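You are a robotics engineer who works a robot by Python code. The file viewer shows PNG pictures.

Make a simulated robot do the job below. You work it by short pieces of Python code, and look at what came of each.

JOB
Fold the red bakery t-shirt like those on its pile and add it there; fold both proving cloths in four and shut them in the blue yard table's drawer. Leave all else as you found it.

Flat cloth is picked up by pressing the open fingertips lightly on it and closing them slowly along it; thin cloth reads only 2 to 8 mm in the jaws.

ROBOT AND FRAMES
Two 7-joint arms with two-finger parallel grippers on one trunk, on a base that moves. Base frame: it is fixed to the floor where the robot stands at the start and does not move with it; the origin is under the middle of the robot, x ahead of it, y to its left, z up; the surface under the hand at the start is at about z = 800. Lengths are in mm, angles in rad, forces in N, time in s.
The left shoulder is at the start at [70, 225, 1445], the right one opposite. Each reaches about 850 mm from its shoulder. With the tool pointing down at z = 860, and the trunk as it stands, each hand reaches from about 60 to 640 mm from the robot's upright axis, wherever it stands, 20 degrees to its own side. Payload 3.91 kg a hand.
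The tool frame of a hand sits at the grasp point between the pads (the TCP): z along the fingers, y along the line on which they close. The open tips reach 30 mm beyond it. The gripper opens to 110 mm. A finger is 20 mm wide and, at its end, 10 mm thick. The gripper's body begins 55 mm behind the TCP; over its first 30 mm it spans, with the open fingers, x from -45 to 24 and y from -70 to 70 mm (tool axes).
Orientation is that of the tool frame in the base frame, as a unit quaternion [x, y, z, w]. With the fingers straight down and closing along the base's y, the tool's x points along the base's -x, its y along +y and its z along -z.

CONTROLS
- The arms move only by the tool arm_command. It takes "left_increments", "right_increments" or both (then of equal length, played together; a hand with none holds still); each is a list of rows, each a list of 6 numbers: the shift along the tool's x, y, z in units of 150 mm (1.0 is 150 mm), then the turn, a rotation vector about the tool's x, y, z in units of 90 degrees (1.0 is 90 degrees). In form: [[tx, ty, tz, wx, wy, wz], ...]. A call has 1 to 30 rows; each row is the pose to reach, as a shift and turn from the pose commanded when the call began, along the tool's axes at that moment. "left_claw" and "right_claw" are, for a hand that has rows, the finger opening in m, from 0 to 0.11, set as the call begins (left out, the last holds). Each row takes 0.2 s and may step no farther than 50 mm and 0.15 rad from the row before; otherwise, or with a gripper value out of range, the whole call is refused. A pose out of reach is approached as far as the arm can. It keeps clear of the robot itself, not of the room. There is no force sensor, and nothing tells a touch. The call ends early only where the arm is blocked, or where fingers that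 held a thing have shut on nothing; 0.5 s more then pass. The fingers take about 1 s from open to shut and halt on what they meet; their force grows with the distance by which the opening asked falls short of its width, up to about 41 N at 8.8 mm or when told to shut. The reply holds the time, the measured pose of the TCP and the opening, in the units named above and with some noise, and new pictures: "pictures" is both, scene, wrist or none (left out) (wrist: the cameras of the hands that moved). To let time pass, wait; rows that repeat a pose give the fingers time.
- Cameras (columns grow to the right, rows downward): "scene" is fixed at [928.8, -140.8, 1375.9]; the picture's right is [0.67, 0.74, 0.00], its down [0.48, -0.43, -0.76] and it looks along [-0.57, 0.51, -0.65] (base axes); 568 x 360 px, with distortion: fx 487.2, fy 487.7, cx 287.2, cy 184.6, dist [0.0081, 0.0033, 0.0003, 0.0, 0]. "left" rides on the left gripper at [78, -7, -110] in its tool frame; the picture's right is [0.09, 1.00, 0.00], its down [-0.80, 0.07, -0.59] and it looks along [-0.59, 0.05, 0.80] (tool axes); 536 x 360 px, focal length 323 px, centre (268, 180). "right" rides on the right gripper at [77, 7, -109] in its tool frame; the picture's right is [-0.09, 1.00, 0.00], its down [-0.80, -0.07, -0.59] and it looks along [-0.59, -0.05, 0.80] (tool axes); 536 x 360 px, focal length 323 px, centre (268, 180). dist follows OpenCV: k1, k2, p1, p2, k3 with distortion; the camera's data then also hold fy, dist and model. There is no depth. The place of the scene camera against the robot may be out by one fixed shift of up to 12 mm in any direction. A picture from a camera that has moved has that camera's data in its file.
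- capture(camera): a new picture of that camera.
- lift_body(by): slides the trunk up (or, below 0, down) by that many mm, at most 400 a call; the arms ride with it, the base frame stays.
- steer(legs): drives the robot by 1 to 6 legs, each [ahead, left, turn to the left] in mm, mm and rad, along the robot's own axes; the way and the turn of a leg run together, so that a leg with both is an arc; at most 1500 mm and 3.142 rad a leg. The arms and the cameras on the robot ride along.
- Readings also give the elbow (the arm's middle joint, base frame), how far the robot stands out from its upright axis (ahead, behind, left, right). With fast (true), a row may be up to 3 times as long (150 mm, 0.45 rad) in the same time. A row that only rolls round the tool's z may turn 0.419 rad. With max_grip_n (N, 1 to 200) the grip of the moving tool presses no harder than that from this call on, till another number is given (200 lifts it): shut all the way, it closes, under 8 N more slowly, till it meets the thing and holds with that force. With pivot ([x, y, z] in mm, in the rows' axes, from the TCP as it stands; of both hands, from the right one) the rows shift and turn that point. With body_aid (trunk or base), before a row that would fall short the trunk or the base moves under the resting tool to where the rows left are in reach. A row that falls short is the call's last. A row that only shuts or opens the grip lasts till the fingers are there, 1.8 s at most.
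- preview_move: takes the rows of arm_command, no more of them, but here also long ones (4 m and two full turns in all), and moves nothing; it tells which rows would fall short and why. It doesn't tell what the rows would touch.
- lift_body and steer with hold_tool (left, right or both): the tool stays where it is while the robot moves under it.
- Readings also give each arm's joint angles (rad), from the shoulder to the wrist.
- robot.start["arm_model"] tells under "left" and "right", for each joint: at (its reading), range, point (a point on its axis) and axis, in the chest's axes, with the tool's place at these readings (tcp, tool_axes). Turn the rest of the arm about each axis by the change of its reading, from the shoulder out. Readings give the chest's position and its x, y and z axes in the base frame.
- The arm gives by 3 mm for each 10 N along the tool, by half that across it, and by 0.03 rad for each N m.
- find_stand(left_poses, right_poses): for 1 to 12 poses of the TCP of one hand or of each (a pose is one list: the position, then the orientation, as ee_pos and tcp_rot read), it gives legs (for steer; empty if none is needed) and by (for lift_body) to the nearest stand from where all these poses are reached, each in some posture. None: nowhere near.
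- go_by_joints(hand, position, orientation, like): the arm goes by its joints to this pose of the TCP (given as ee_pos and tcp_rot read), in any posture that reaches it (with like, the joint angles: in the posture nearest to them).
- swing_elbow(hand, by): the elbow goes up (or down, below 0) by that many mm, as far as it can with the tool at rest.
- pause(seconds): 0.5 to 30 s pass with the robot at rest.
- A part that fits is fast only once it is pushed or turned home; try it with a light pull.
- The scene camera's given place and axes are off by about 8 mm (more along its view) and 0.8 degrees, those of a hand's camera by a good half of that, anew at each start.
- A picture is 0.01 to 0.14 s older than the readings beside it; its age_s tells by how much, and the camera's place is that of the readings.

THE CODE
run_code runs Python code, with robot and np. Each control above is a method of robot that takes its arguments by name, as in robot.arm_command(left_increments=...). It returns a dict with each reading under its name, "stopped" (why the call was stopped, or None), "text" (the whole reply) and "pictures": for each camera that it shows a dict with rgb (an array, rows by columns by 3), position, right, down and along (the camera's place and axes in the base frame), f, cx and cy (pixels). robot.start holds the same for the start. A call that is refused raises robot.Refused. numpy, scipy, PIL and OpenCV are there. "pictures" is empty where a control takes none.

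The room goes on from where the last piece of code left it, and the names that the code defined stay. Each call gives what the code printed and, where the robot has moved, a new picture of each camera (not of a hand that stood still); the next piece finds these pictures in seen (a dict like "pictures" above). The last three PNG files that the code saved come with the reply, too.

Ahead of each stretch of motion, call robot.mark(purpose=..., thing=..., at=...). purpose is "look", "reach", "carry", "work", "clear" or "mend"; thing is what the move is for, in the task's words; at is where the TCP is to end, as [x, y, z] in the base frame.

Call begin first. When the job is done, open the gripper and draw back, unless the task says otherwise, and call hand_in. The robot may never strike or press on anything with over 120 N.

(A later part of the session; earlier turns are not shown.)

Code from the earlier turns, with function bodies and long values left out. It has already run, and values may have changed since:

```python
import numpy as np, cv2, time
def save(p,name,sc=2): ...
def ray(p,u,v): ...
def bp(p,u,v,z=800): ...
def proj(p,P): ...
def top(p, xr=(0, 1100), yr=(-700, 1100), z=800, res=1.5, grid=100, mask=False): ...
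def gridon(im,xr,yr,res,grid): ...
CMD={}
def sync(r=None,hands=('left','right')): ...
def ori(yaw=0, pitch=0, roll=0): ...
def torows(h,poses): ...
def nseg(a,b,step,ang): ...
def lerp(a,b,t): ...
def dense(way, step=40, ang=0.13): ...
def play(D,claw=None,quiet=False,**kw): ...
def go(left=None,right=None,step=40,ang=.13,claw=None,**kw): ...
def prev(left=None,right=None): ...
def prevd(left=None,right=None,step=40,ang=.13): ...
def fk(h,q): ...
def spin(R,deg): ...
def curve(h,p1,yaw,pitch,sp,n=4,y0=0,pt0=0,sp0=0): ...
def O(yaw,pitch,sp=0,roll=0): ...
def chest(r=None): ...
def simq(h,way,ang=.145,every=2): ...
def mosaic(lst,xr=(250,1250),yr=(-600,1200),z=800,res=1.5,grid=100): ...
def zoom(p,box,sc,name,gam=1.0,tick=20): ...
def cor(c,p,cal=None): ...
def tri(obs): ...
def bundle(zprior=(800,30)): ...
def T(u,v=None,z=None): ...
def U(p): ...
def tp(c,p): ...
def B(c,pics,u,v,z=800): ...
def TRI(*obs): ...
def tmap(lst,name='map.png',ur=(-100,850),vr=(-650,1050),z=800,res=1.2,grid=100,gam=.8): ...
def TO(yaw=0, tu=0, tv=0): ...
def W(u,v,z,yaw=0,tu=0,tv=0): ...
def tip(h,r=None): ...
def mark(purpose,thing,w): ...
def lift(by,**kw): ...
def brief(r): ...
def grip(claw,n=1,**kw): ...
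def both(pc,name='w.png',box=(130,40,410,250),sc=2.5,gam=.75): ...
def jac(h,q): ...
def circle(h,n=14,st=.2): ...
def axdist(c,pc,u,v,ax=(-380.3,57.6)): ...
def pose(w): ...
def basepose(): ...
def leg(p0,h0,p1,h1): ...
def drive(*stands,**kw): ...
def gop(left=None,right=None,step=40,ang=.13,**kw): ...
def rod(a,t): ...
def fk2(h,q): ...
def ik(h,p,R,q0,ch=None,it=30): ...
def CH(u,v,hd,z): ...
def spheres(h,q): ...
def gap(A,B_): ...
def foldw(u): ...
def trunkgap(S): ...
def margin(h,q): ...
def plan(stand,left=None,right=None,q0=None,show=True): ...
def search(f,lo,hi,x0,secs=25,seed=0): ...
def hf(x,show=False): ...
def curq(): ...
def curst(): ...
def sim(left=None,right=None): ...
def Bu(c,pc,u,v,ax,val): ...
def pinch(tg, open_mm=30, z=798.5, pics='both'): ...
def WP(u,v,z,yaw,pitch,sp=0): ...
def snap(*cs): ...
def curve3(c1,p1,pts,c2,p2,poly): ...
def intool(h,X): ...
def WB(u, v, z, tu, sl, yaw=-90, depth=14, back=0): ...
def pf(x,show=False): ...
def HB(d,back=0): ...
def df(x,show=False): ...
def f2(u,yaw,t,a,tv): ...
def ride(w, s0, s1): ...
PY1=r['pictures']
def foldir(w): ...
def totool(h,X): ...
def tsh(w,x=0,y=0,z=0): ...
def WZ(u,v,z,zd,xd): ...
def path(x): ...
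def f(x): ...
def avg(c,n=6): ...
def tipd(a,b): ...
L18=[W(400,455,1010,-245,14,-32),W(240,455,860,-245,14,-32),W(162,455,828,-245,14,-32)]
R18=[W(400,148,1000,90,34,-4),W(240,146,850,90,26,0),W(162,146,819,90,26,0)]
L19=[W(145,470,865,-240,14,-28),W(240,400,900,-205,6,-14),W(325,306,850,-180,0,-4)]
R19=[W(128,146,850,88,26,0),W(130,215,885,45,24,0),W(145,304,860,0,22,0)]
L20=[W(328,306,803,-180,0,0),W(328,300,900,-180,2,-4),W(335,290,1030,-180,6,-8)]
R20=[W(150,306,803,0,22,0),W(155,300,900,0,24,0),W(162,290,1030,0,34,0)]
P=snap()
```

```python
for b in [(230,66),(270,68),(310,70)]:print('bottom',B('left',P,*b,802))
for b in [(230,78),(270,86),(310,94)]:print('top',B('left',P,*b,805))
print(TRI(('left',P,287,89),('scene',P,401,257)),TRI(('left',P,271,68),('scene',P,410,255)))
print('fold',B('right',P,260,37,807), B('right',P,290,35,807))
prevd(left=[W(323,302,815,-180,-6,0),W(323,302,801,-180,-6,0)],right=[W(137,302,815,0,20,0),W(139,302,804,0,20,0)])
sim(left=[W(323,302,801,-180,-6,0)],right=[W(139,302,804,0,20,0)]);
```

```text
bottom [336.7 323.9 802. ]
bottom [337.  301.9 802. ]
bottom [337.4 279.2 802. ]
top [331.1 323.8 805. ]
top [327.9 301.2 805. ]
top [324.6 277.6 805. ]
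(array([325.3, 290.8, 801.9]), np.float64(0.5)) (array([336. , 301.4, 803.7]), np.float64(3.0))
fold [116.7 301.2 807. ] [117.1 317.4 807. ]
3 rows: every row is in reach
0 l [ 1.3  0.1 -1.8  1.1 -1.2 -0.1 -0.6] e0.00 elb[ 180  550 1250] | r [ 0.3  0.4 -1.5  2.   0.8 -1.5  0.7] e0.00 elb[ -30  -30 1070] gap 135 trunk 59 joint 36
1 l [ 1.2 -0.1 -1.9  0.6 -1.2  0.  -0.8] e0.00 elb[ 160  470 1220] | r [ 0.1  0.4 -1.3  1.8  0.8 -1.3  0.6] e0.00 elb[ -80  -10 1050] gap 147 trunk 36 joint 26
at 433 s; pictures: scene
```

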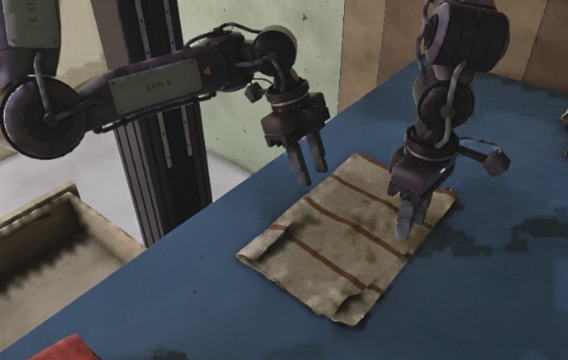

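```python
mark('reach','striped proving cloth',W(134,302,804.5,0,20,0))
r=gop(left=[W(324,302,814,-180,-5,0),W(324,302,801.5,-180,-5,0)],right=[W(133,302,817,0,20,0),W(134,302,804.5,0,20,0)],step=[25,6])
r=grip({'left':0,'right':0},max_grip_n=7.5,pictures='both');P=r['pictures'];both(P)
```

```text
5 rows: every row is in reach
t 434.6 stopped None
  left tip [323.1 301.3 802.8] cmd [324.  302.  801.5] w 35.9 dR 0.008 q [ 1.18 -0.09 -1.86  0.7  -1.19  0.   -0.73] elb [ 167.  482. 1223.]
  right tip [134.4 302.  805.6] cmd [134.  302.  804.5] w 35.9 dR 0.005 q [ 0.1   0.38 -1.33  1.82  0.74 -1.33  0.61] elb [ -78.  -12. 1056.]
  base [-174.  308.] hd -0.3 chest z 1339.6
t 439.8 stopped None
  left tip [323.7 301.7 802.9] cmd [324.  302.  801.5] w 0.0 dR 0.006 q [ 1.19 -0.08 -1.86  0.71 -1.18 -0.01 -0.73] elb [ 168.  485. 1223.]
  right tip [134.8 302.3 805.6] cmd [134.  302.  804.5] w 0.0 dR 0.010 q [ 0.09  0.38 -1.32  1.83  0.73 -1.34  0.61] elb [ -81.  -12. 1055.]
  base [-174.  308.] hd -0.3 chest z 1339.6
at 440 s; pictures: scene, right, left, w.png
```

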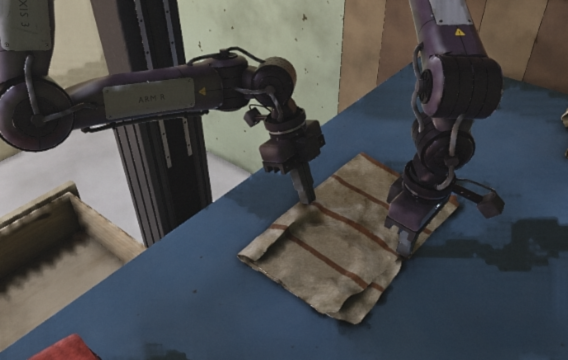

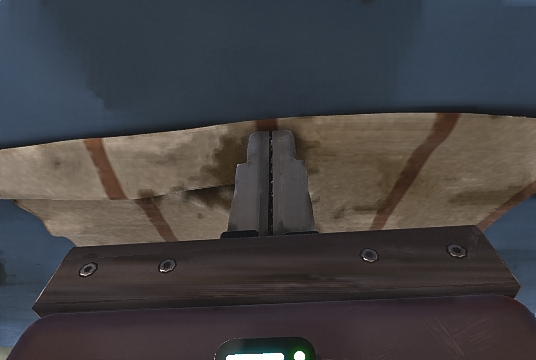

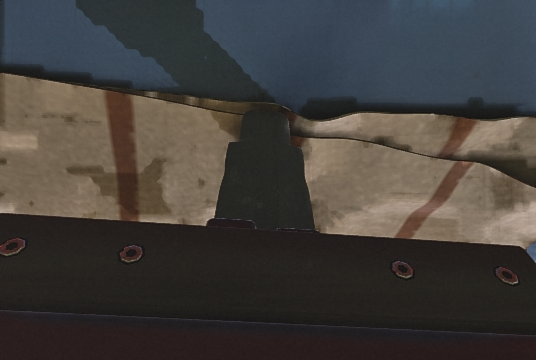

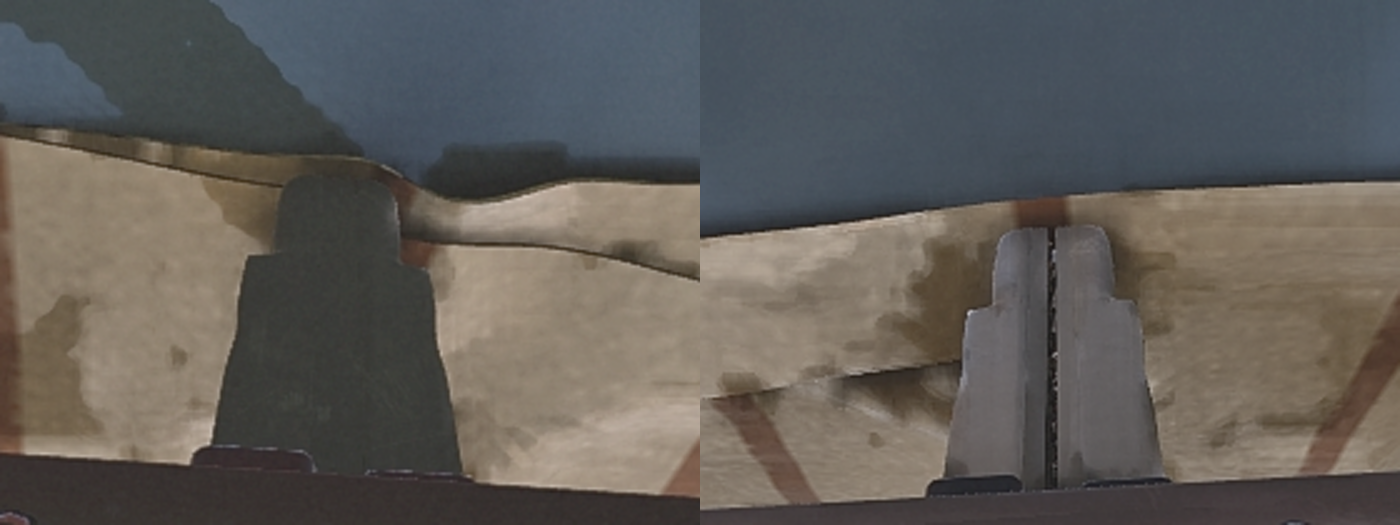

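```python
mark('mend','striped proving cloth',W(134,302,802,0,20,0))
r=gop(left=[W(324,302,822,-180,-3,0)],right=[W(134,302,824,0,18,0)],step=20,quiet=True)
r=grip({'left':.038,'right':.038},max_grip_n=200,pictures='both',quiet=True);P=r['pictures'];P['scene']=avg('scene')
tmap([('scene',P)],'m.png',ur=(80,400),vr=(80,540),z=806,res=.45,grid=50,gam=.75)
both(P,box=(100,0,440,240),sc=2)
```

```text
2 rows: every row is in reach
at 442 s; pictures: scene, right, left, m.png, w.png
```

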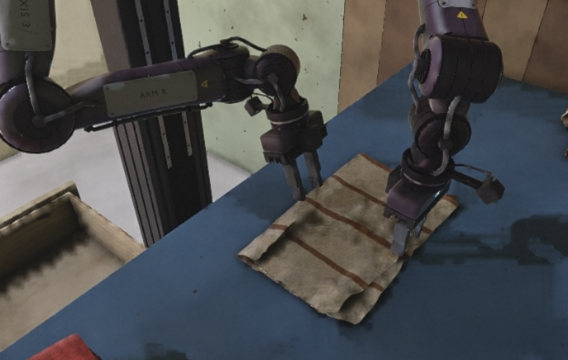

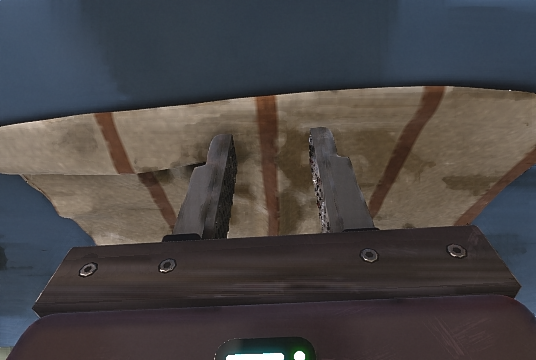

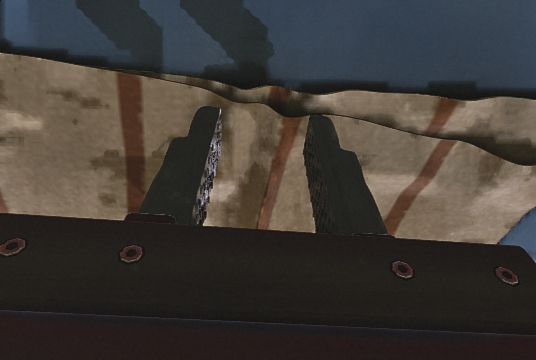

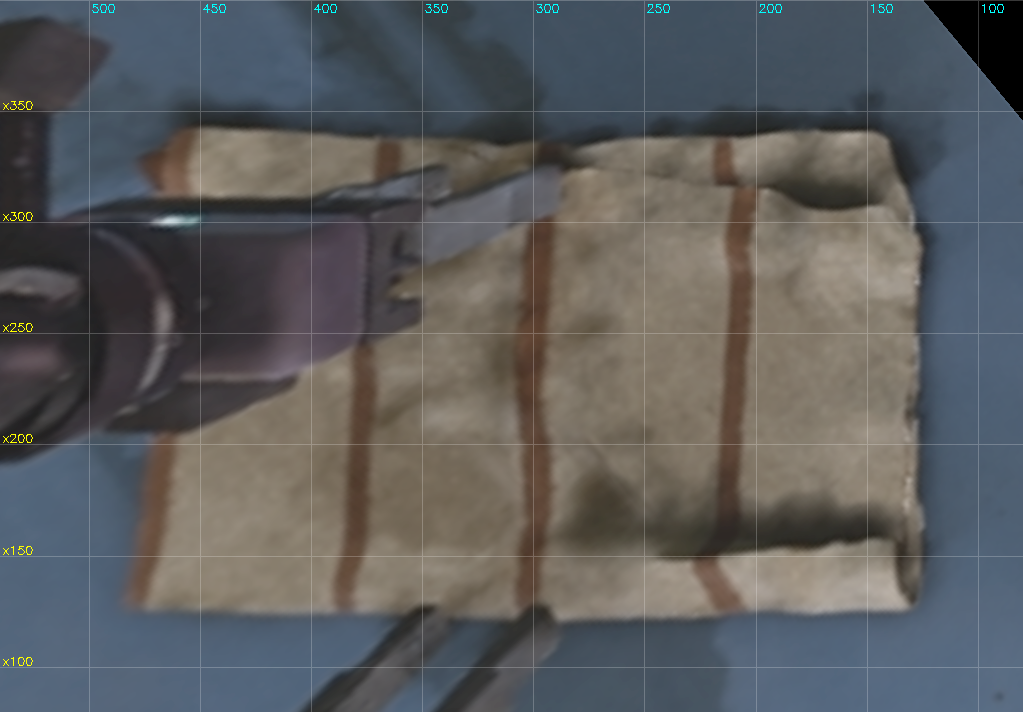

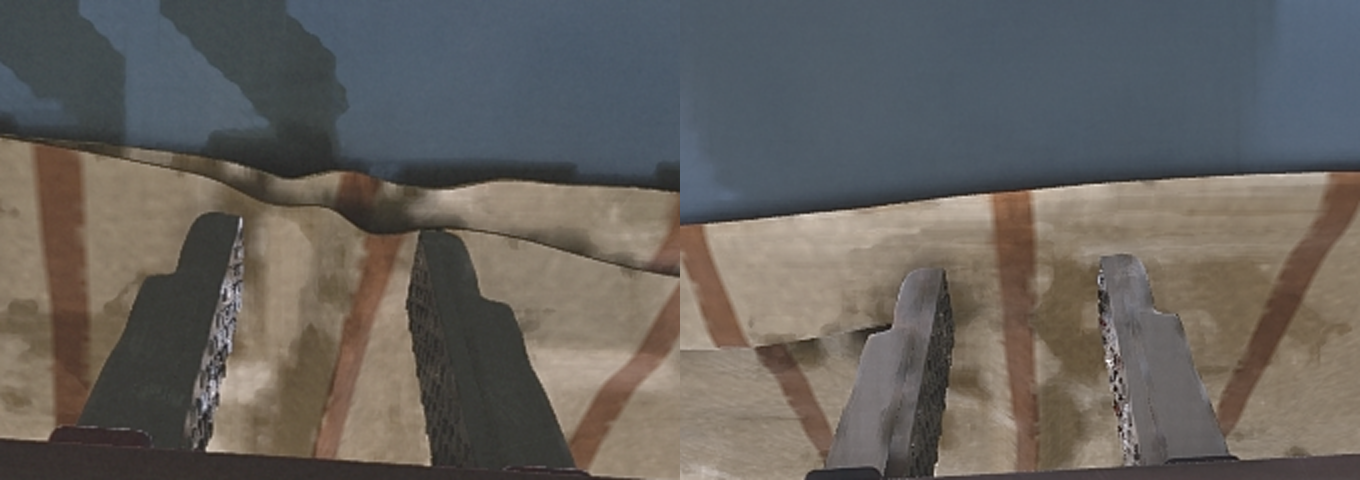

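```python
r=gop(left=[W(324,299,811,-180,-2,0),W(324,299,799.5,-180,-2,0)],right=[W(134,302,814,0,18,0),W(134,302,802,0,18,0)],step=[25,6])
r=grip({'left':0,'right':0},max_grip_n=7.5,pictures='both');P=r['pictures'];both(P)
```

```text
3 rows: every row is in reach
t 442.5 stopped None
  left tip [323.2 298.6 802.6] cmd [324.  299.  799.5] w 38.1 dR 0.007 q [ 1.19 -0.04 -1.85  0.8  -1.15 -0.08 -0.69] elb [ 169.  496. 1223.]
  right tip [134.3 302.8 804.8] cmd [134. 302. 802.] w 38.1 dR 0.005 q [ 0.05  0.36 -1.26  1.82  0.7  -1.35  0.58] elb [ -89.   -7. 1053.]
  base [-174.  308.] hd -0.3 chest z 1339.9
t 445.5 stopped None
  left tip [323.6 297.2 802.7] cmd [324.  299.  799.5] w 12.4 dR 0.008 q [ 1.19 -0.05 -1.85  0.8  -1.15 -0.08 -0.69] elb [ 169.  495. 1223.]
  right tip [134.2 303.  804.7] cmd [134. 302. 802.] w 2.7 dR 0.009 q [ 0.04  0.35 -1.25  1.82  0.69 -1.35  0.58] elb [ -91.   -5. 1052.]
  base [-174.  308.] hd -0.3 chest z 1339.6
at 446 s; pictures: scene, right, left, w.png
```

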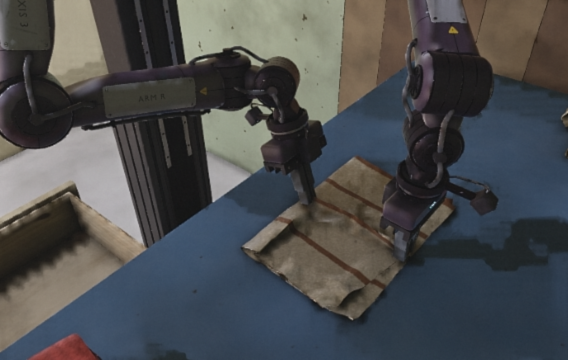

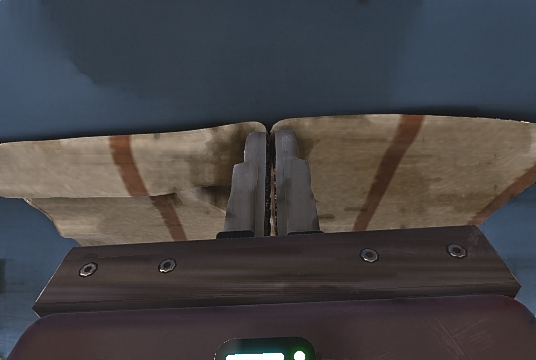

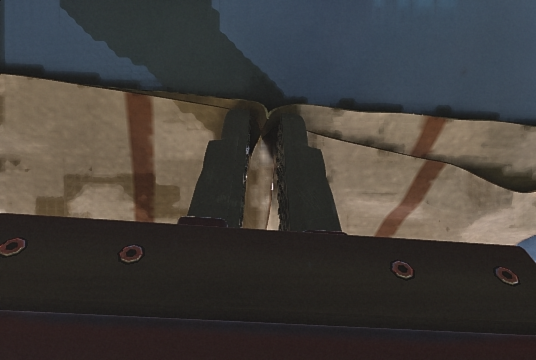

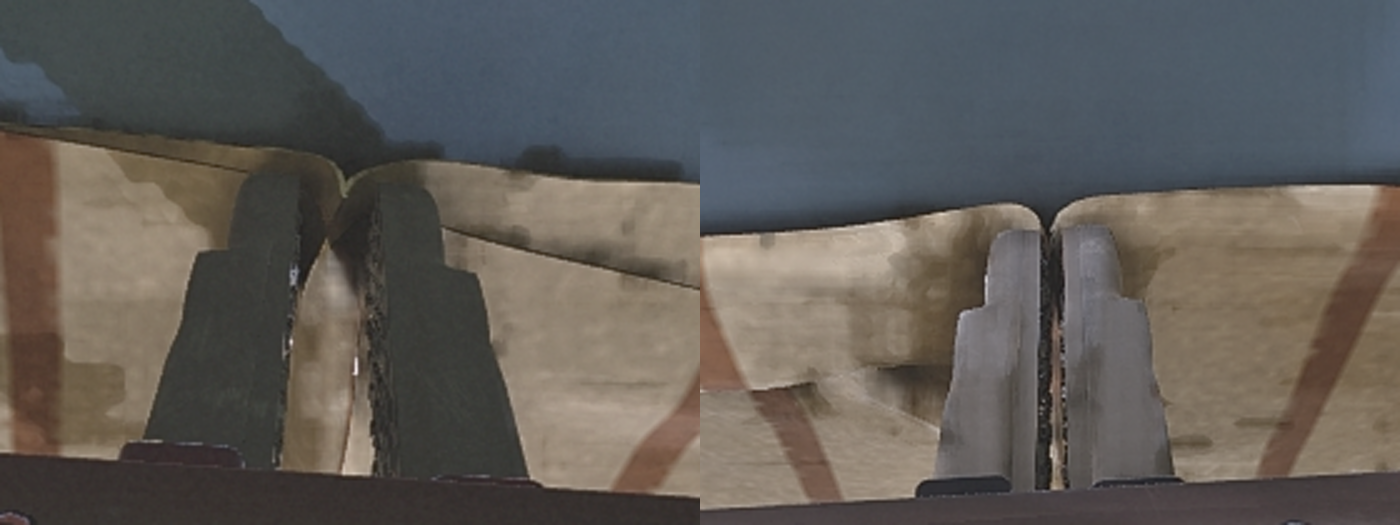

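```python
r=grip({'left':0,'right':0},max_grip_n=200,pictures='wrist');P=r['pictures'];both(P)
L21=[W(322,299,880,-180,0,-2),W(315,300,965,-180,3,-6)]
R21=[W(133,301,882,0,22,0),W(126,300,967,0,27,0)]
q2,_=sim(left=L21,right=R21)
s0=curst()[:3];sD=(-110,122,-90)
up=np.array([0,0,100.])
def ridez(w,dz):
    w=ride(w,s0,sD);return (w[0]+np.array([0,0,dz]),w[1])
def tp_(w):return np.round(U(w[0]+w[1].apply([0,0,30])))
wl,wr=ridez(L21[-1],-120),ridez(R21[-1],-120);print(tp_(wl),tp_(wr))
LD=[wl,W(-75,-367,835,-270,0,-2),W(-170,-367,715,-270,-8,0),W(-215,-367,682,-270,-10,0)]
RD=[wr,W(-75,-178,837,-90,0,-26),W(-170,-178,717,-90,0,-22),W(-215,-178,684,-90,0,-20)]
plan((*sD,1219),LD,RD,q2);
```

```text
t 446.4 stopped None
  left tip [323.2 298.  802.9] cmd [324.  299.  799.5] w 6.8 dR 0.002 q [ 1.19 -0.04 -1.84  0.82 -1.14 -0.09 -0.68] elb [ 170.  498. 1223.]
  right tip [134.3 303.  804.7] cmd [134. 302. 802.] w 2.7 dR 0.009 q [ 0.04  0.35 -1.25  1.82  0.69 -1.34  0.58] elb [ -91.   -5. 1052.]
  base [-174.  308.] hd -0.3 chest z 1339.6
0 l [ 1.2 -0.1 -1.9  0.8 -1.1 -0.1 -0.7] e0.00 elb[ 170  490 1220] | r [ 0.   0.4 -1.2  1.8  0.7 -1.3  0.6] e0.00 elb[ -90  -10 1050] gap 141 trunk 41 joint 47
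1 l [ 1.3  0.1 -1.7  1.1 -1.2 -0.1 -0.6] e0.00 elb[ 180  540 1260] | r [ 0.4  0.5 -1.6  2.   0.9 -1.6  0.7] e0.00 elb[   0  -30 1080] gap 142 trunk 51 joint 19
2 l [ 1.4  0.3 -1.6  1.4 -1.3 -0.1 -0.4] e0.00 elb[ 180  590 1290] | r [ 0.8  0.4 -1.9  2.3  0.9 -1.8  1. ] e0.00 elb[  90  -30 1140] gap 145 trunk 11 joint 36
[-116. -367.  845.] [-117. -178.  847.]
0 l [ 1.4  0.3 -1.6  1.4 -1.3 -0.1 -0.4] e0.00 elb[ 170 -230 1170] | r [ 0.8  0.4 -1.9  2.3  0.9 -1.8  1. ] e0.00 elb[-450 -140 1020] gap 147 trunk 11 joint 36
1 l [ 1.4  0.3 -1.7  1.4 -1.4 -0.1 -0.4] e0.00 elb[ 180 -230 1180] | r [ 0.8  0.3 -1.8  2.1  0.9 -1.9  1. ] e0.00 elb[-410 -140 1000] gap 147 trunk 20 joint 29
2 l [ 1.2  0.  -1.8  1.  -1.1 -0.1 -0.6] e0.00 elb[ 100 -220 1110] | r [ 0.1  0.6 -1.3  2.   0.9 -1.3  0.5] e0.00 elb[-480   30  960] gap 144 trunk 36 joint 28
3 l [ 1.1 -0.2 -1.8  0.7 -1.  -0.1 -0.7] e0.00 elb[  40 -210 1090] | r [-0.3  0.6 -0.9  2.   0.5 -1.2  0.5] e0.00 elb[-480  120  960] gap 140 trunk 30 joint 32
at 446 s; pictures: scene, left, w.png
```

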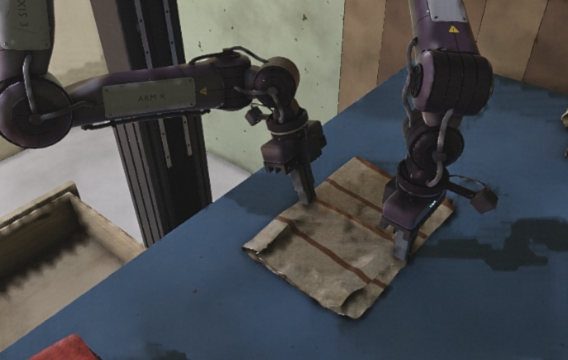

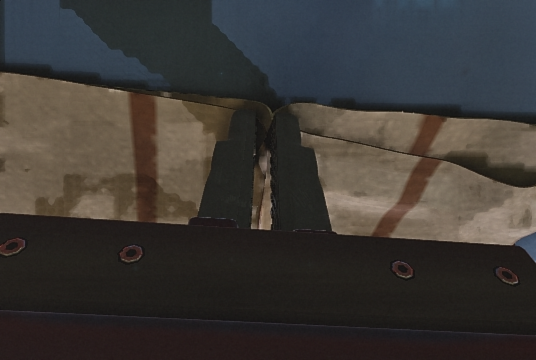

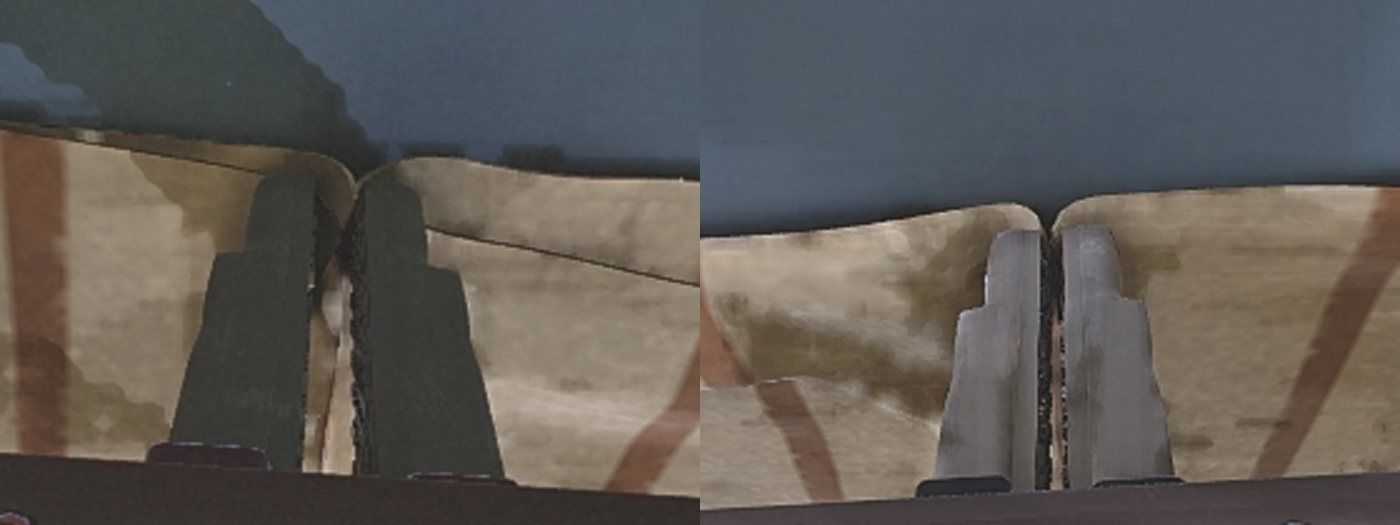

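```python
mark('work','striped proving cloth',(R21[-1][0]+up,None))
r=gop(left=L21,right=R21,step=25,quiet=True)
r=lift(102);brief(r);P=snap()
zoom(P['scene'],(230,60,500,300),4,'s.png',gam=.75)
```

```text
8 rows: every row is in reach
t 451.9 stopped None
  left tip [ 314.5  299.2 1065.1] cmd [ 314.5  299.2 1065.1] w 3.8 dR 0.000 q [ 1.48  0.27 -1.72  1.48 -1.28 -0.08 -0.36] elb [ 189.  589. 1412.]
  right tip [ 126.8  299.6 1068.7] cmd [ 126.8  299.6 1068.7] w 2.7 dR 0.000 q [ 0.42  0.53 -1.44  2.31  0.1  -1.77  1.34] elb [   2.  -54. 1196.]
  base [-174.  308.] hd -0.3 chest z 1440.9
at 452 s; pictures: scene, right, left, s.png
```

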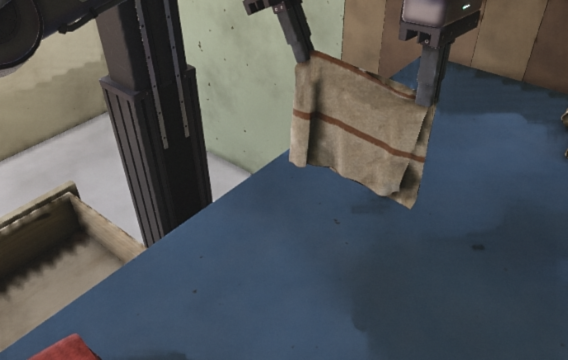

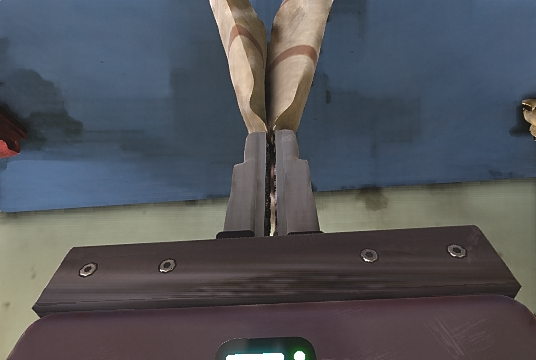

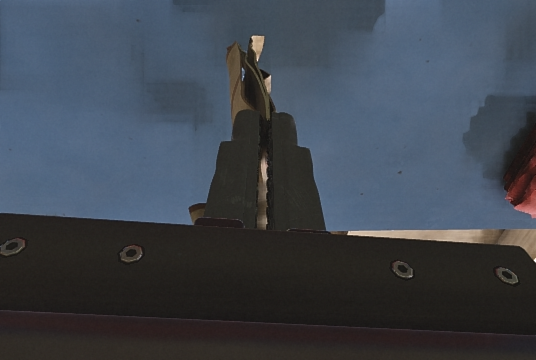

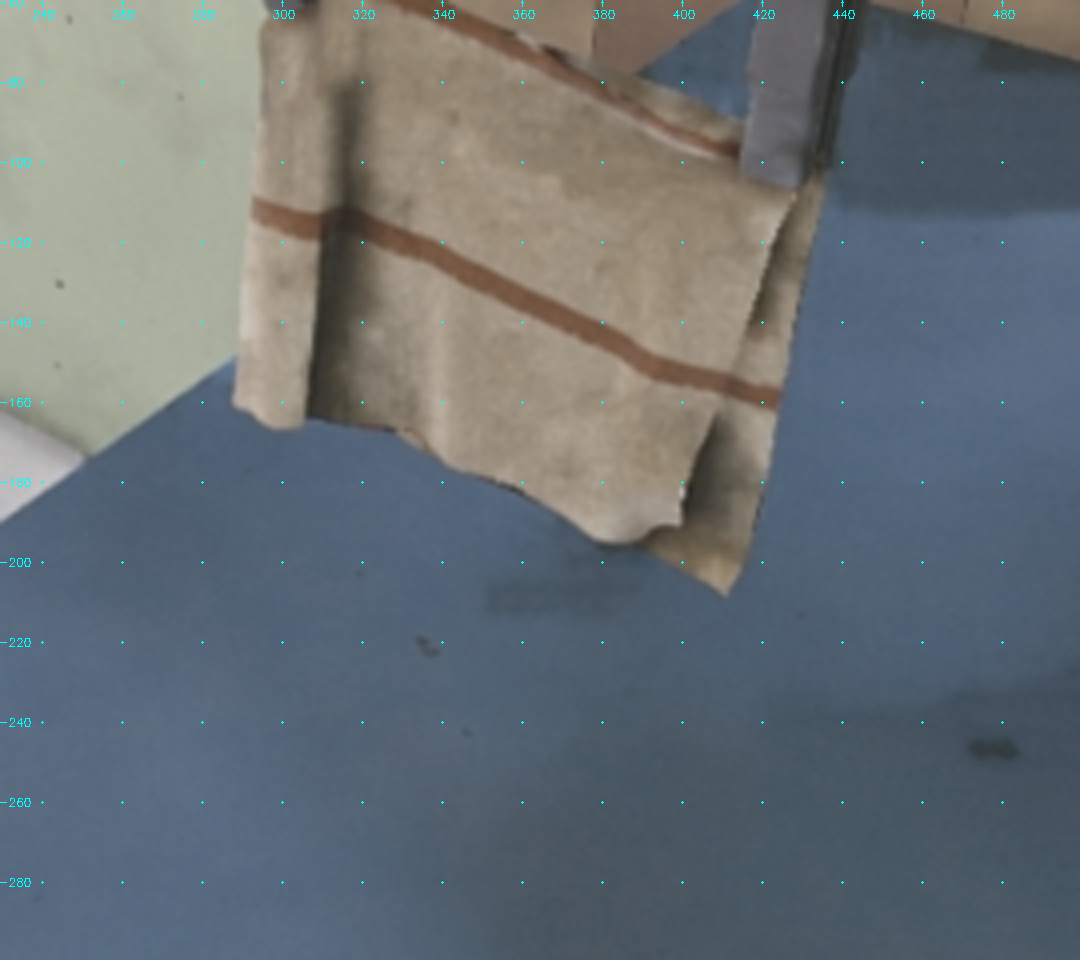

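```python
sD=(-102,122,-90)
mark('carry','striped proving cloth',W(-215,-178,684,-90,0,-20))
r=drive(sD);P=snap()
tmap([('left',P),('right',P)],'m.png',ur=(-360,80),vr=(-480,120),z=657,res=.6,grid=50,gam=.7)
```

```text
t 457.6 stopped None
  left tip [ -96.4 -374.6 1066.1] cmd [ -96.4 -374.6 1066.1] w 3.5 dR 0.000 q [ 1.48  0.27 -1.72  1.48 -1.28 -0.08 -0.36] elb [ 191. -241. 1413.]
  right tip [-100.2 -187.2 1069.4] cmd [-100.2 -187.2 1069.4] w 2.4 dR 0.000 q [ 0.29  0.5  -1.28  2.31 -0.15 -1.77  1.46] elb [-451.  -43. 1182.]
  base [-103.  118.] hd -88.8 chest z 1441.3
at 458 s; pictures: scene, right, left, m.png
```

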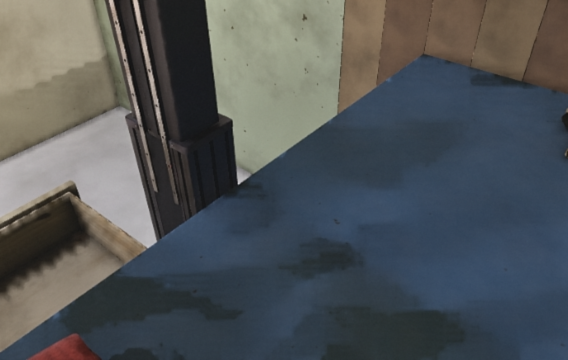

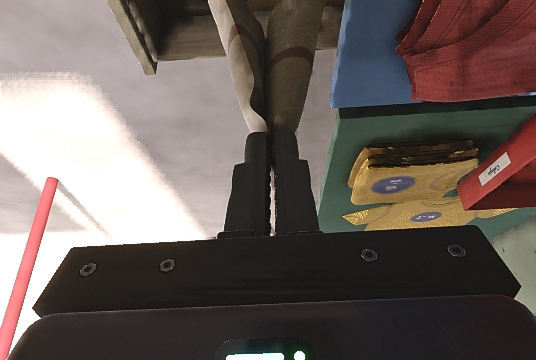

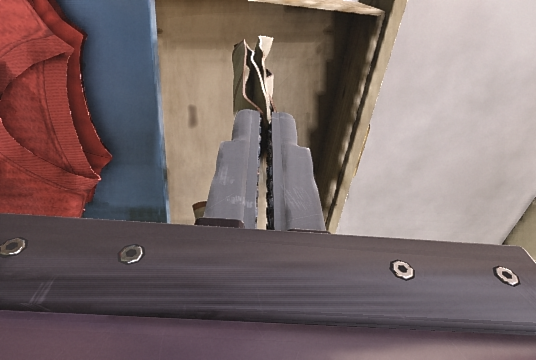

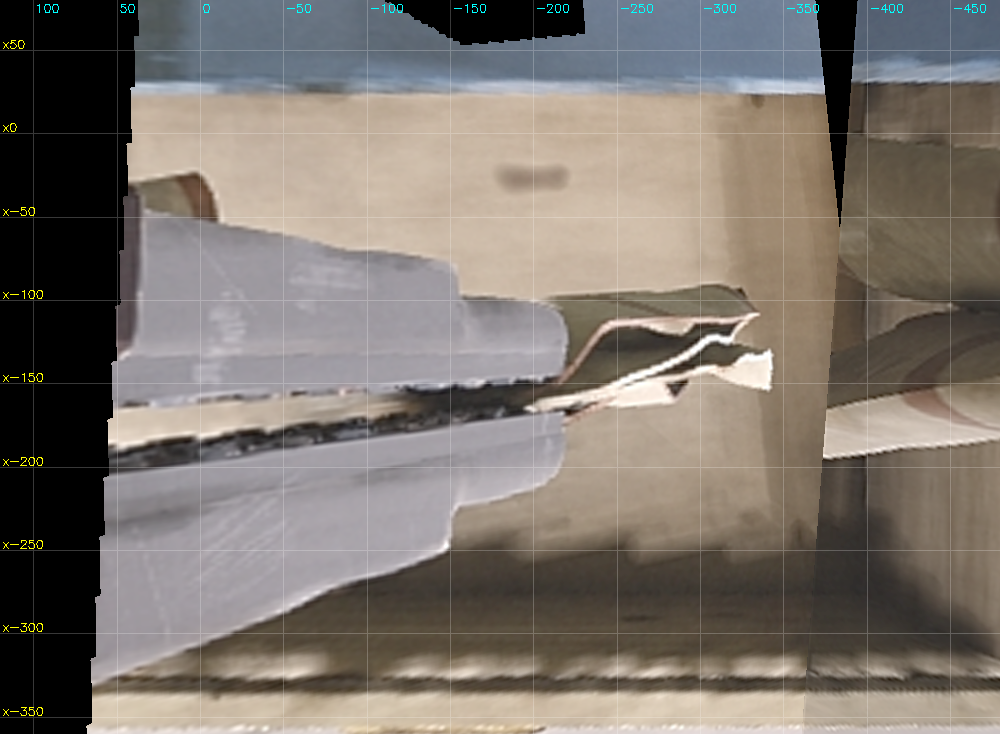

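```python
print(B('left',P,272,37,900),B('left',P,243,39,900),B('left',P,330,8,743),B('left',P,380,15,743), B('left',P,272,75,1000))
wl,wr=[(CMD[h][0]-np.array([0,0,228.]),CMD[h][1]) for h in('left','right')]
LD=[W(-108,-370,812,-269,-5,-2),W(-185,-366,712,-270,-8,0),W(-222,-366,680,-270,-8,0)]
RD=[W(-110,-182,814,-89,0,-26),W(-185,-178,714,-90,0,-22),W(-222,-178,682,-90,0,-19)]
plan((*curst()[:3],1441-228),[wl]+LD,[wr]+RD,curq());
```

```text
[-117.9 -385.   900. ] [ -92.8 -380.9  900. ] [-210.9 -399.1  743. ] [-280.4 -398.1  743. ] [-106.6 -380.7 1000. ]
0 l [ 1.5  0.3 -1.7  1.4 -1.3 -0.1 -0.4] e0.00 elb[ 190 -240 1180] | r [ 0.3  0.5 -1.2  2.3 -0.1 -1.8  1.4] e0.00 elb[-450  -40  950] gap 145 trunk 24 joint 45
1 l [ 1.4  0.2 -1.8  1.4 -1.2 -0.1 -0.4] e0.00 elb[ 170 -240 1170] | r [ 0.3  0.5 -1.3  2.2 -0.2 -1.7  1.5] e0.00 elb[-460  -40  960] gap 146 trunk 24 joint 52
2 l [ 1.2 -0.1 -1.9  0.9 -1.1 -0.  -0.6] e0.00 elb[  80 -220 1110] | r [ 0.2  0.8 -1.3  2.1 -0.1 -1.3  1.6] e0.00 elb[-530  -20 1000] gap 143 trunk 38 joint 44
3 l [ 1.2 -0.3 -1.9  0.6 -1.   0.  -0.6] e0.00 elb[  20 -200 1100] | r [ 0.1  0.9 -1.2  2.1 -0.2 -1.2  1.5] e0.00 elb[-540   20 1000] gap 137 trunk 18 joint 12
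at 458 s; pictures: none, as the robot has not moved
```

```python
mark('carry','striped proving cloth',RD[-1])
r=lift(-228)
LD[-1]=W(-218,-366,680,-270,-8,0);RD[-1]=W(-218,-178,682,-90,0,-19)
r=gop(left=LD,right=RD,step=18,pictures='both');P=r['pictures']
```

```text
12 rows: every row is in reach
t 463.9 stopped None
  left tip [-218.6 -366.5  679.1] cmd [-218. -366.  680.] w 3.5 dR 0.003 q [ 1.17 -0.27 -1.9   0.67 -1.02  0.   -0.61] elb [  31. -209. 1095.]
  right tip [-218.5 -178.3  682.1] cmd [-218. -178.  682.] w 2.4 dR 0.003 q [ 0.14  0.86 -1.22  2.09 -0.22 -1.21  1.57] elb [-540.    3. 1006.]
  base [-103.  118.] hd -88.8 chest z 1212.8
at 464 s; pictures: scene, right, left
```

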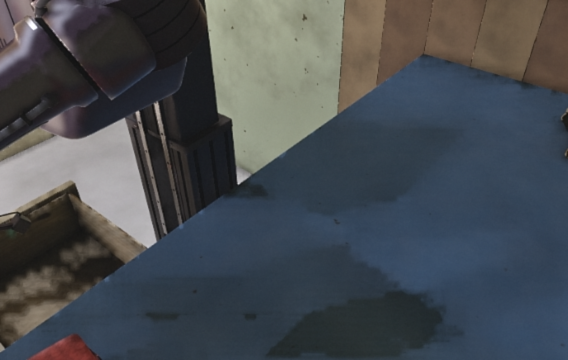

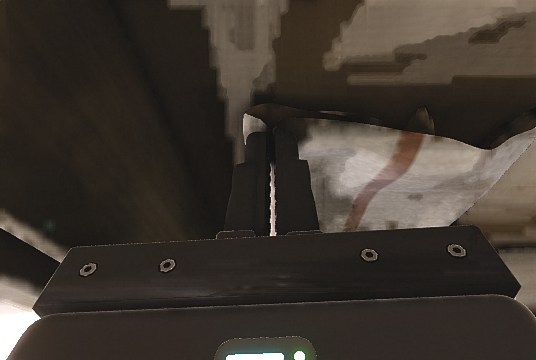

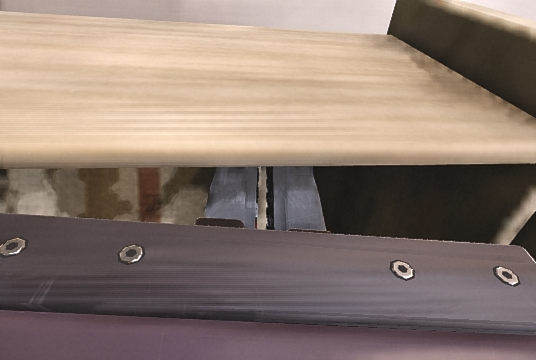

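```python
mark('clear','striped proving cloth',(CMD['right'][0]+np.array([0,0,215.]),None))
grip({'left':.022,'right':.022},quiet=True)
r=lift(215);brief(r);P=snap();PD9=P
zoom(P['left'],(60,0,400,240),3.5,'l.png',gam=.7)
tmap([('left',P)],'m.png',ur=(-320,40),vr=(-440,-80),z=668,res=.4,grid=50,gam=.7)
```

```text
t 468.6 stopped None
  left tip [-218.9 -366.2  893.2] cmd [-218.9 -366.2  893.2] w 21.6 dR 0.000 q [ 1.17 -0.27 -1.92  0.67 -1.01  0.01 -0.6 ] elb [  31. -209. 1311.]
  right tip [-218.8 -179.   895.8] cmd [-218.8 -179.   895.8] w 21.6 dR 0.000 q [ 0.17  0.86 -1.24  2.08 -0.24 -1.2   1.6 ] elb [-540.   -1. 1223.]
  base [-103.  118.] hd -88.8 chest z 1428.5
at 469 s; pictures: scene, right, left, l.png, m.png
```

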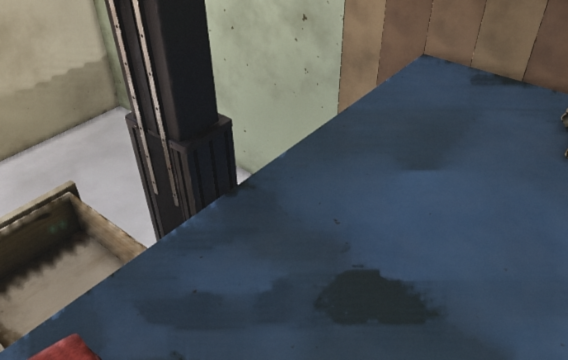

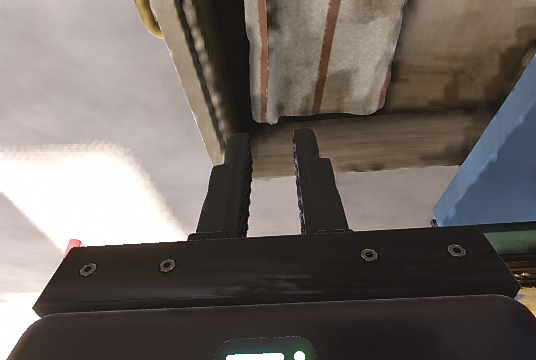

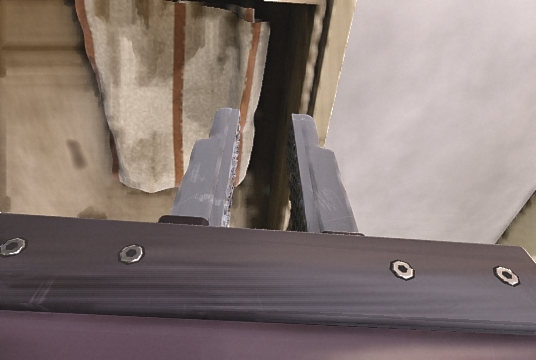

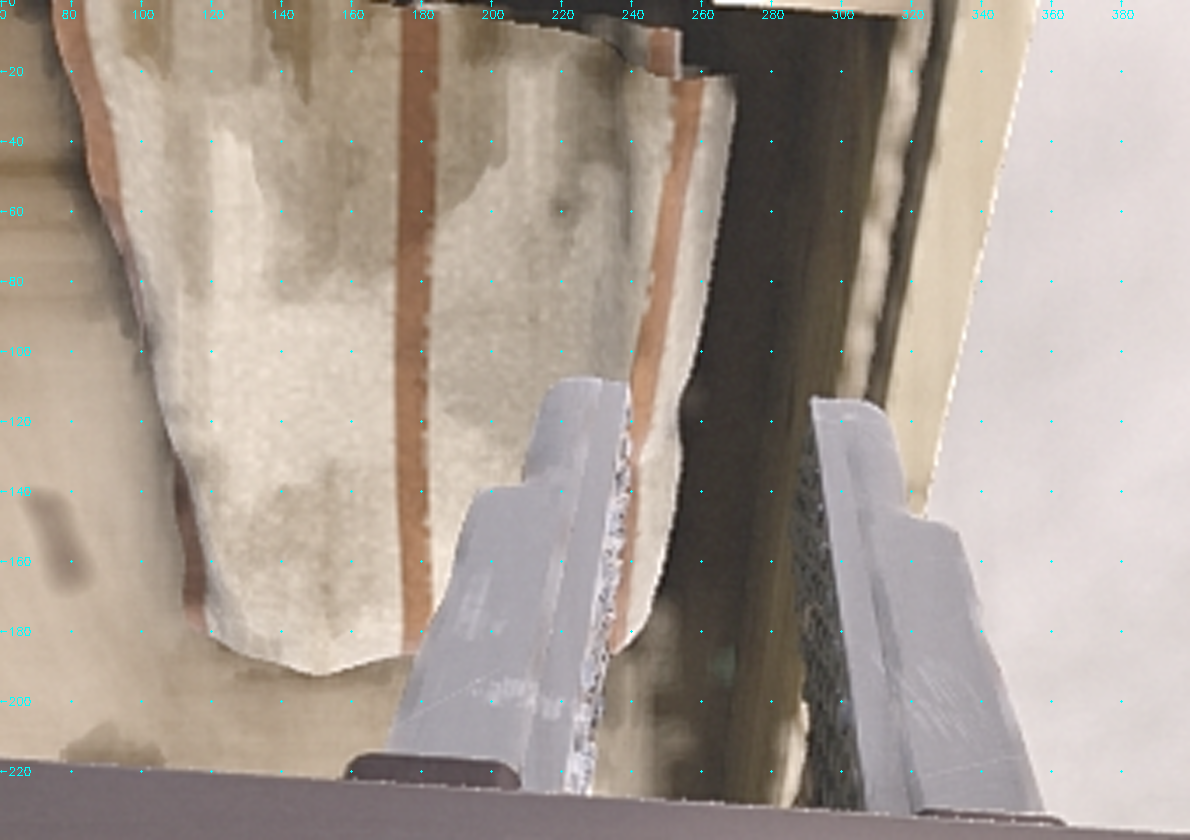

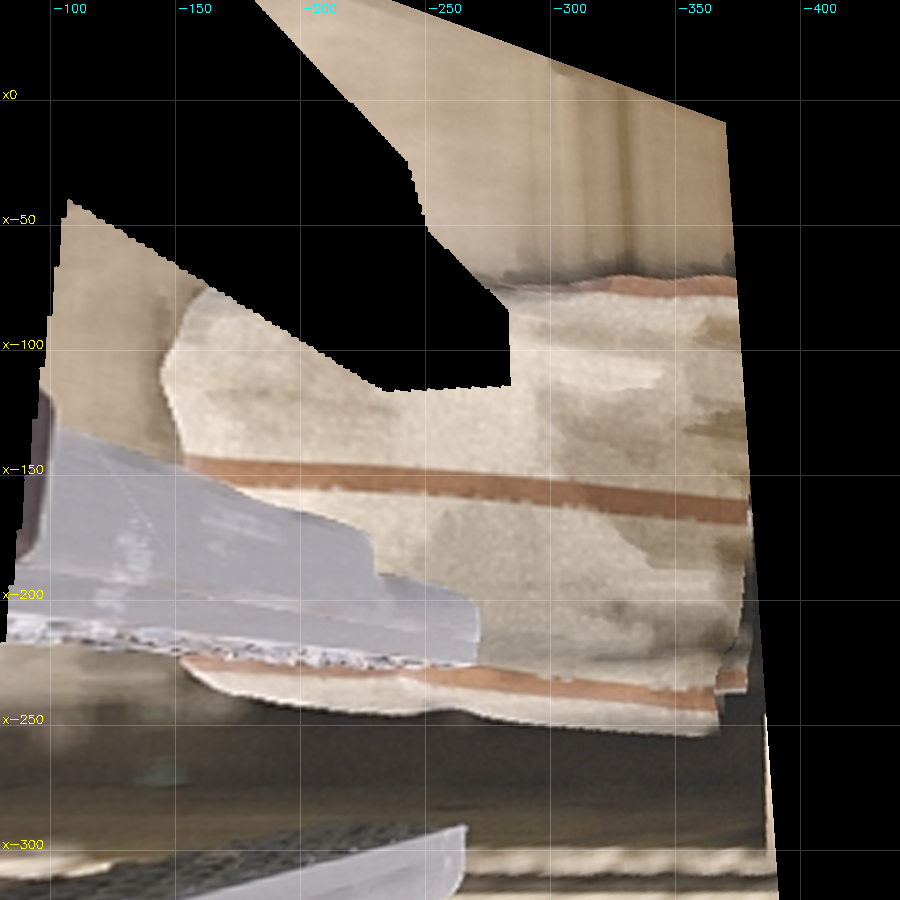

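```python
sY=(-160,370,0);sA=curst()[:3]
wl=W(330,400,990,-140,10,-5);wr=W(230,160,990,60,28,-3)
La,Ra=ride(wl,sY,sA),ride(wr,sY,sA);print(tp_(La),tp_(Ra))
q3,_=sim(left=[La],right=[Ra]);prevd(left=[La],right=[Ra])
LY=[wl,W(330,760,990,10,14,10)]
plan((*sY,1428),LY,None,q3);
```

```text
[ -63. -372.  990.] [-305. -276.  990.]
0 l [ 1.2 -0.3 -1.9  0.6 -1.   0.1 -0.6] e0.00 elb[  20 -200 1310] | r [ 0.1  0.8 -1.2  2.1 -0.3 -1.2  1.6] e0.00 elb[-540   10 1220] gap 136 trunk 19 joint 13
1 l [ 1.3  0.4 -1.6  1.5 -1.2 -0.4  0.2] e0.00 elb[ 220 -210 1340] | r [ 0.4  1.1 -1.   2.2 -0.8 -1.   1. ] e0.00 elb[-590  -30 1290] gap 125 trunk 37 joint 43
9 rows: every row is in reach
0 l [ 1.3  0.4 -1.6  1.5 -1.2 -0.4  0.2] e0.00 elb[ 180  690 1340] gap 999 trunk 80 joint 117
1 l [ 1.   1.1 -1.3  1.6 -1.1 -0.5  2.1] e0.00 elb[  20  860 1350] gap 999 trunk 89 joint 133
at 469 s; pictures: scene
```

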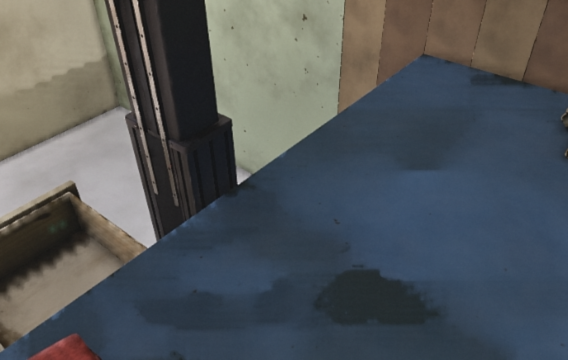

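```python
mark('reach','checked proving cloth',LY[-1])
gop(left=[La],right=[Ra],step=30,claw={'left':.04,'right':.036},quiet=True)
drive(sY)
LY=[W(360,790,960,12,10,8)]
sim(left=LY)
r=gop(left=LY,step=40,pictures='both');P=r['pictures'];P['left']=avg('left');PY2=P
zoom(P['left'],(120,0,440,230),3.6,'l.png',gam=.75)
```

```text
9 rows: every row is in reach
t 475.1 stopped None
  left tip [324.9 414.7 991.4] cmd [324.9 414.7 991.4] w 39.7 dR 0.000 q [ 1.26  0.4  -1.65  1.56 -1.2  -0.41  0.22] elb [ 169.  703. 1340.]
  right tip [232.7 171.2 991.6] cmd [232.7 171.2 991.6] w 35.4 dR 0.000 q [ 0.39  1.12 -1.04  2.23 -0.79 -1.07  0.97] elb [ -12. -113. 1296.]
  base [-163.  366.] hd 1.8 chest z 1428.5
0 l [ 1.3  0.4 -1.6  1.5 -1.2 -0.4  0.2] e0.00 elb[ 160  700 1340] gap 999 trunk 82 joint 120
1 l [ 1.   1.  -1.3  1.3 -1.1 -0.4  1.9] e0.00 elb[  50  830 1330] gap 999 trunk 89 joint 124
21 rows: every row is in reach
t 480.5 stopped None
  left tip [361.2 788.6 959.6] cmd [360. 790. 960.] w 39.7 dR 0.008 q [ 0.96  0.99 -1.26  1.34 -1.13 -0.43  1.95] elb [  46.  841. 1331.]
  right tip [233.2 171.2 991.5] cmd [232.7 171.2 991.6] w 35.4 dR 0.002 q [ 0.39  1.12 -1.04  2.23 -0.79 -1.07  0.97] elb [ -14. -114. 1296.]
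  base [-162.  366.] hd 1.6 chest z 1428.5
at 480 s; pictures: scene, right, left, l.png
```

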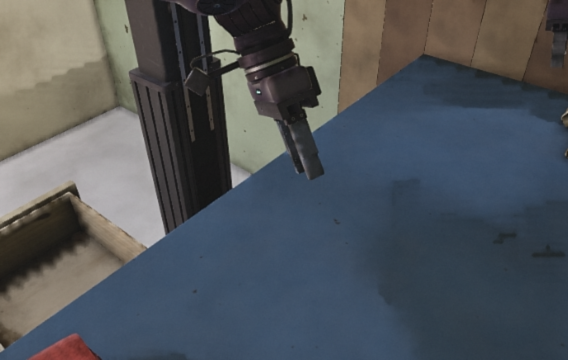

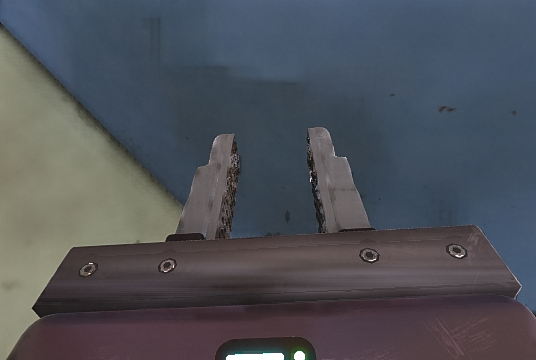

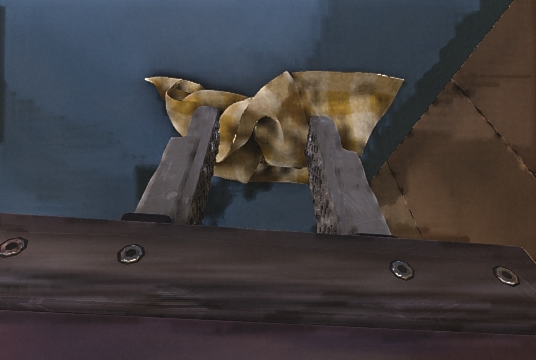

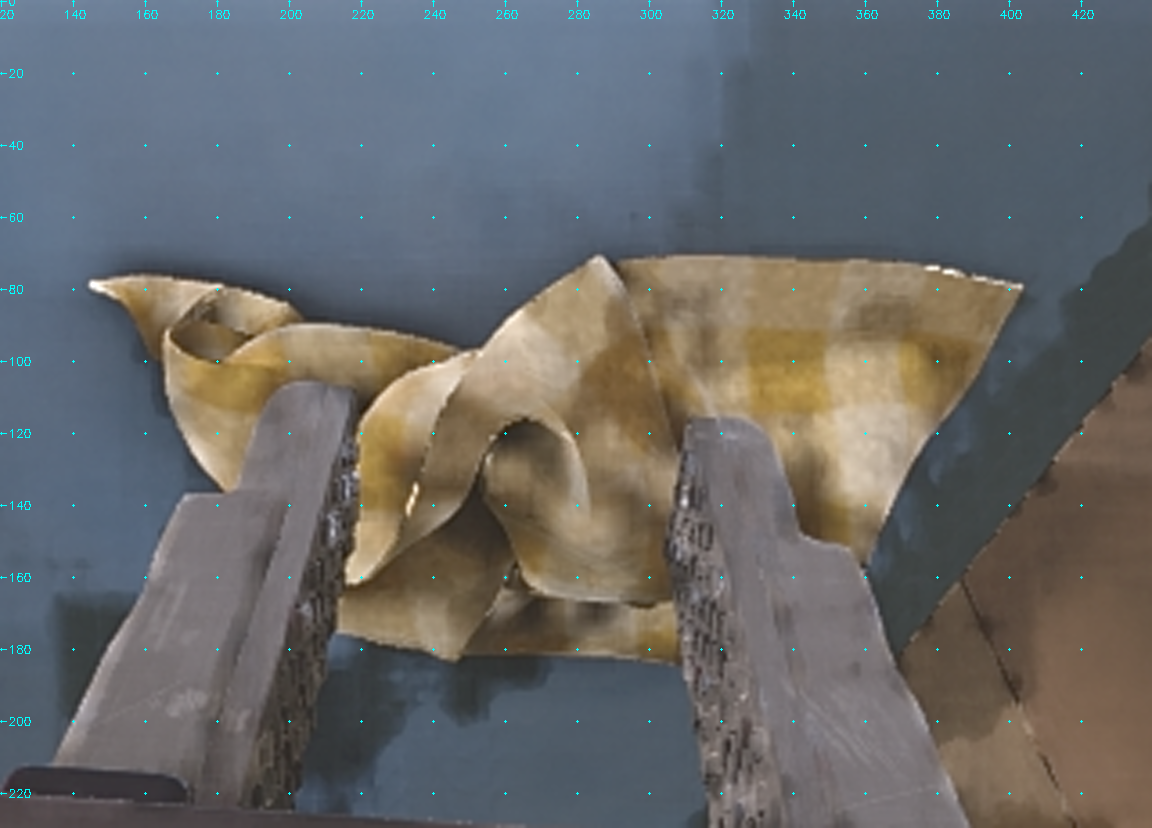

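```python
zoom(PY1['left'],(320,0,500,100),6.5,'l1.png',gam=.75,tick=10)
zoom(P['left'],(135,55,265,145),8,'l.png',gam=.75,tick=10)
tmap([('left',P)],'m.png',ur=(350,650),vr=(680,1020),z=808,res=.35,grid=50,gam=.7)
print(TRI(('left',P,145,78),('left',PY1,331,69)))
```

```text
(array([435.7, 717.9, 822.7]), np.float64(1.5))
at 480 s; pictures: l1.png, l.png, m.png
```

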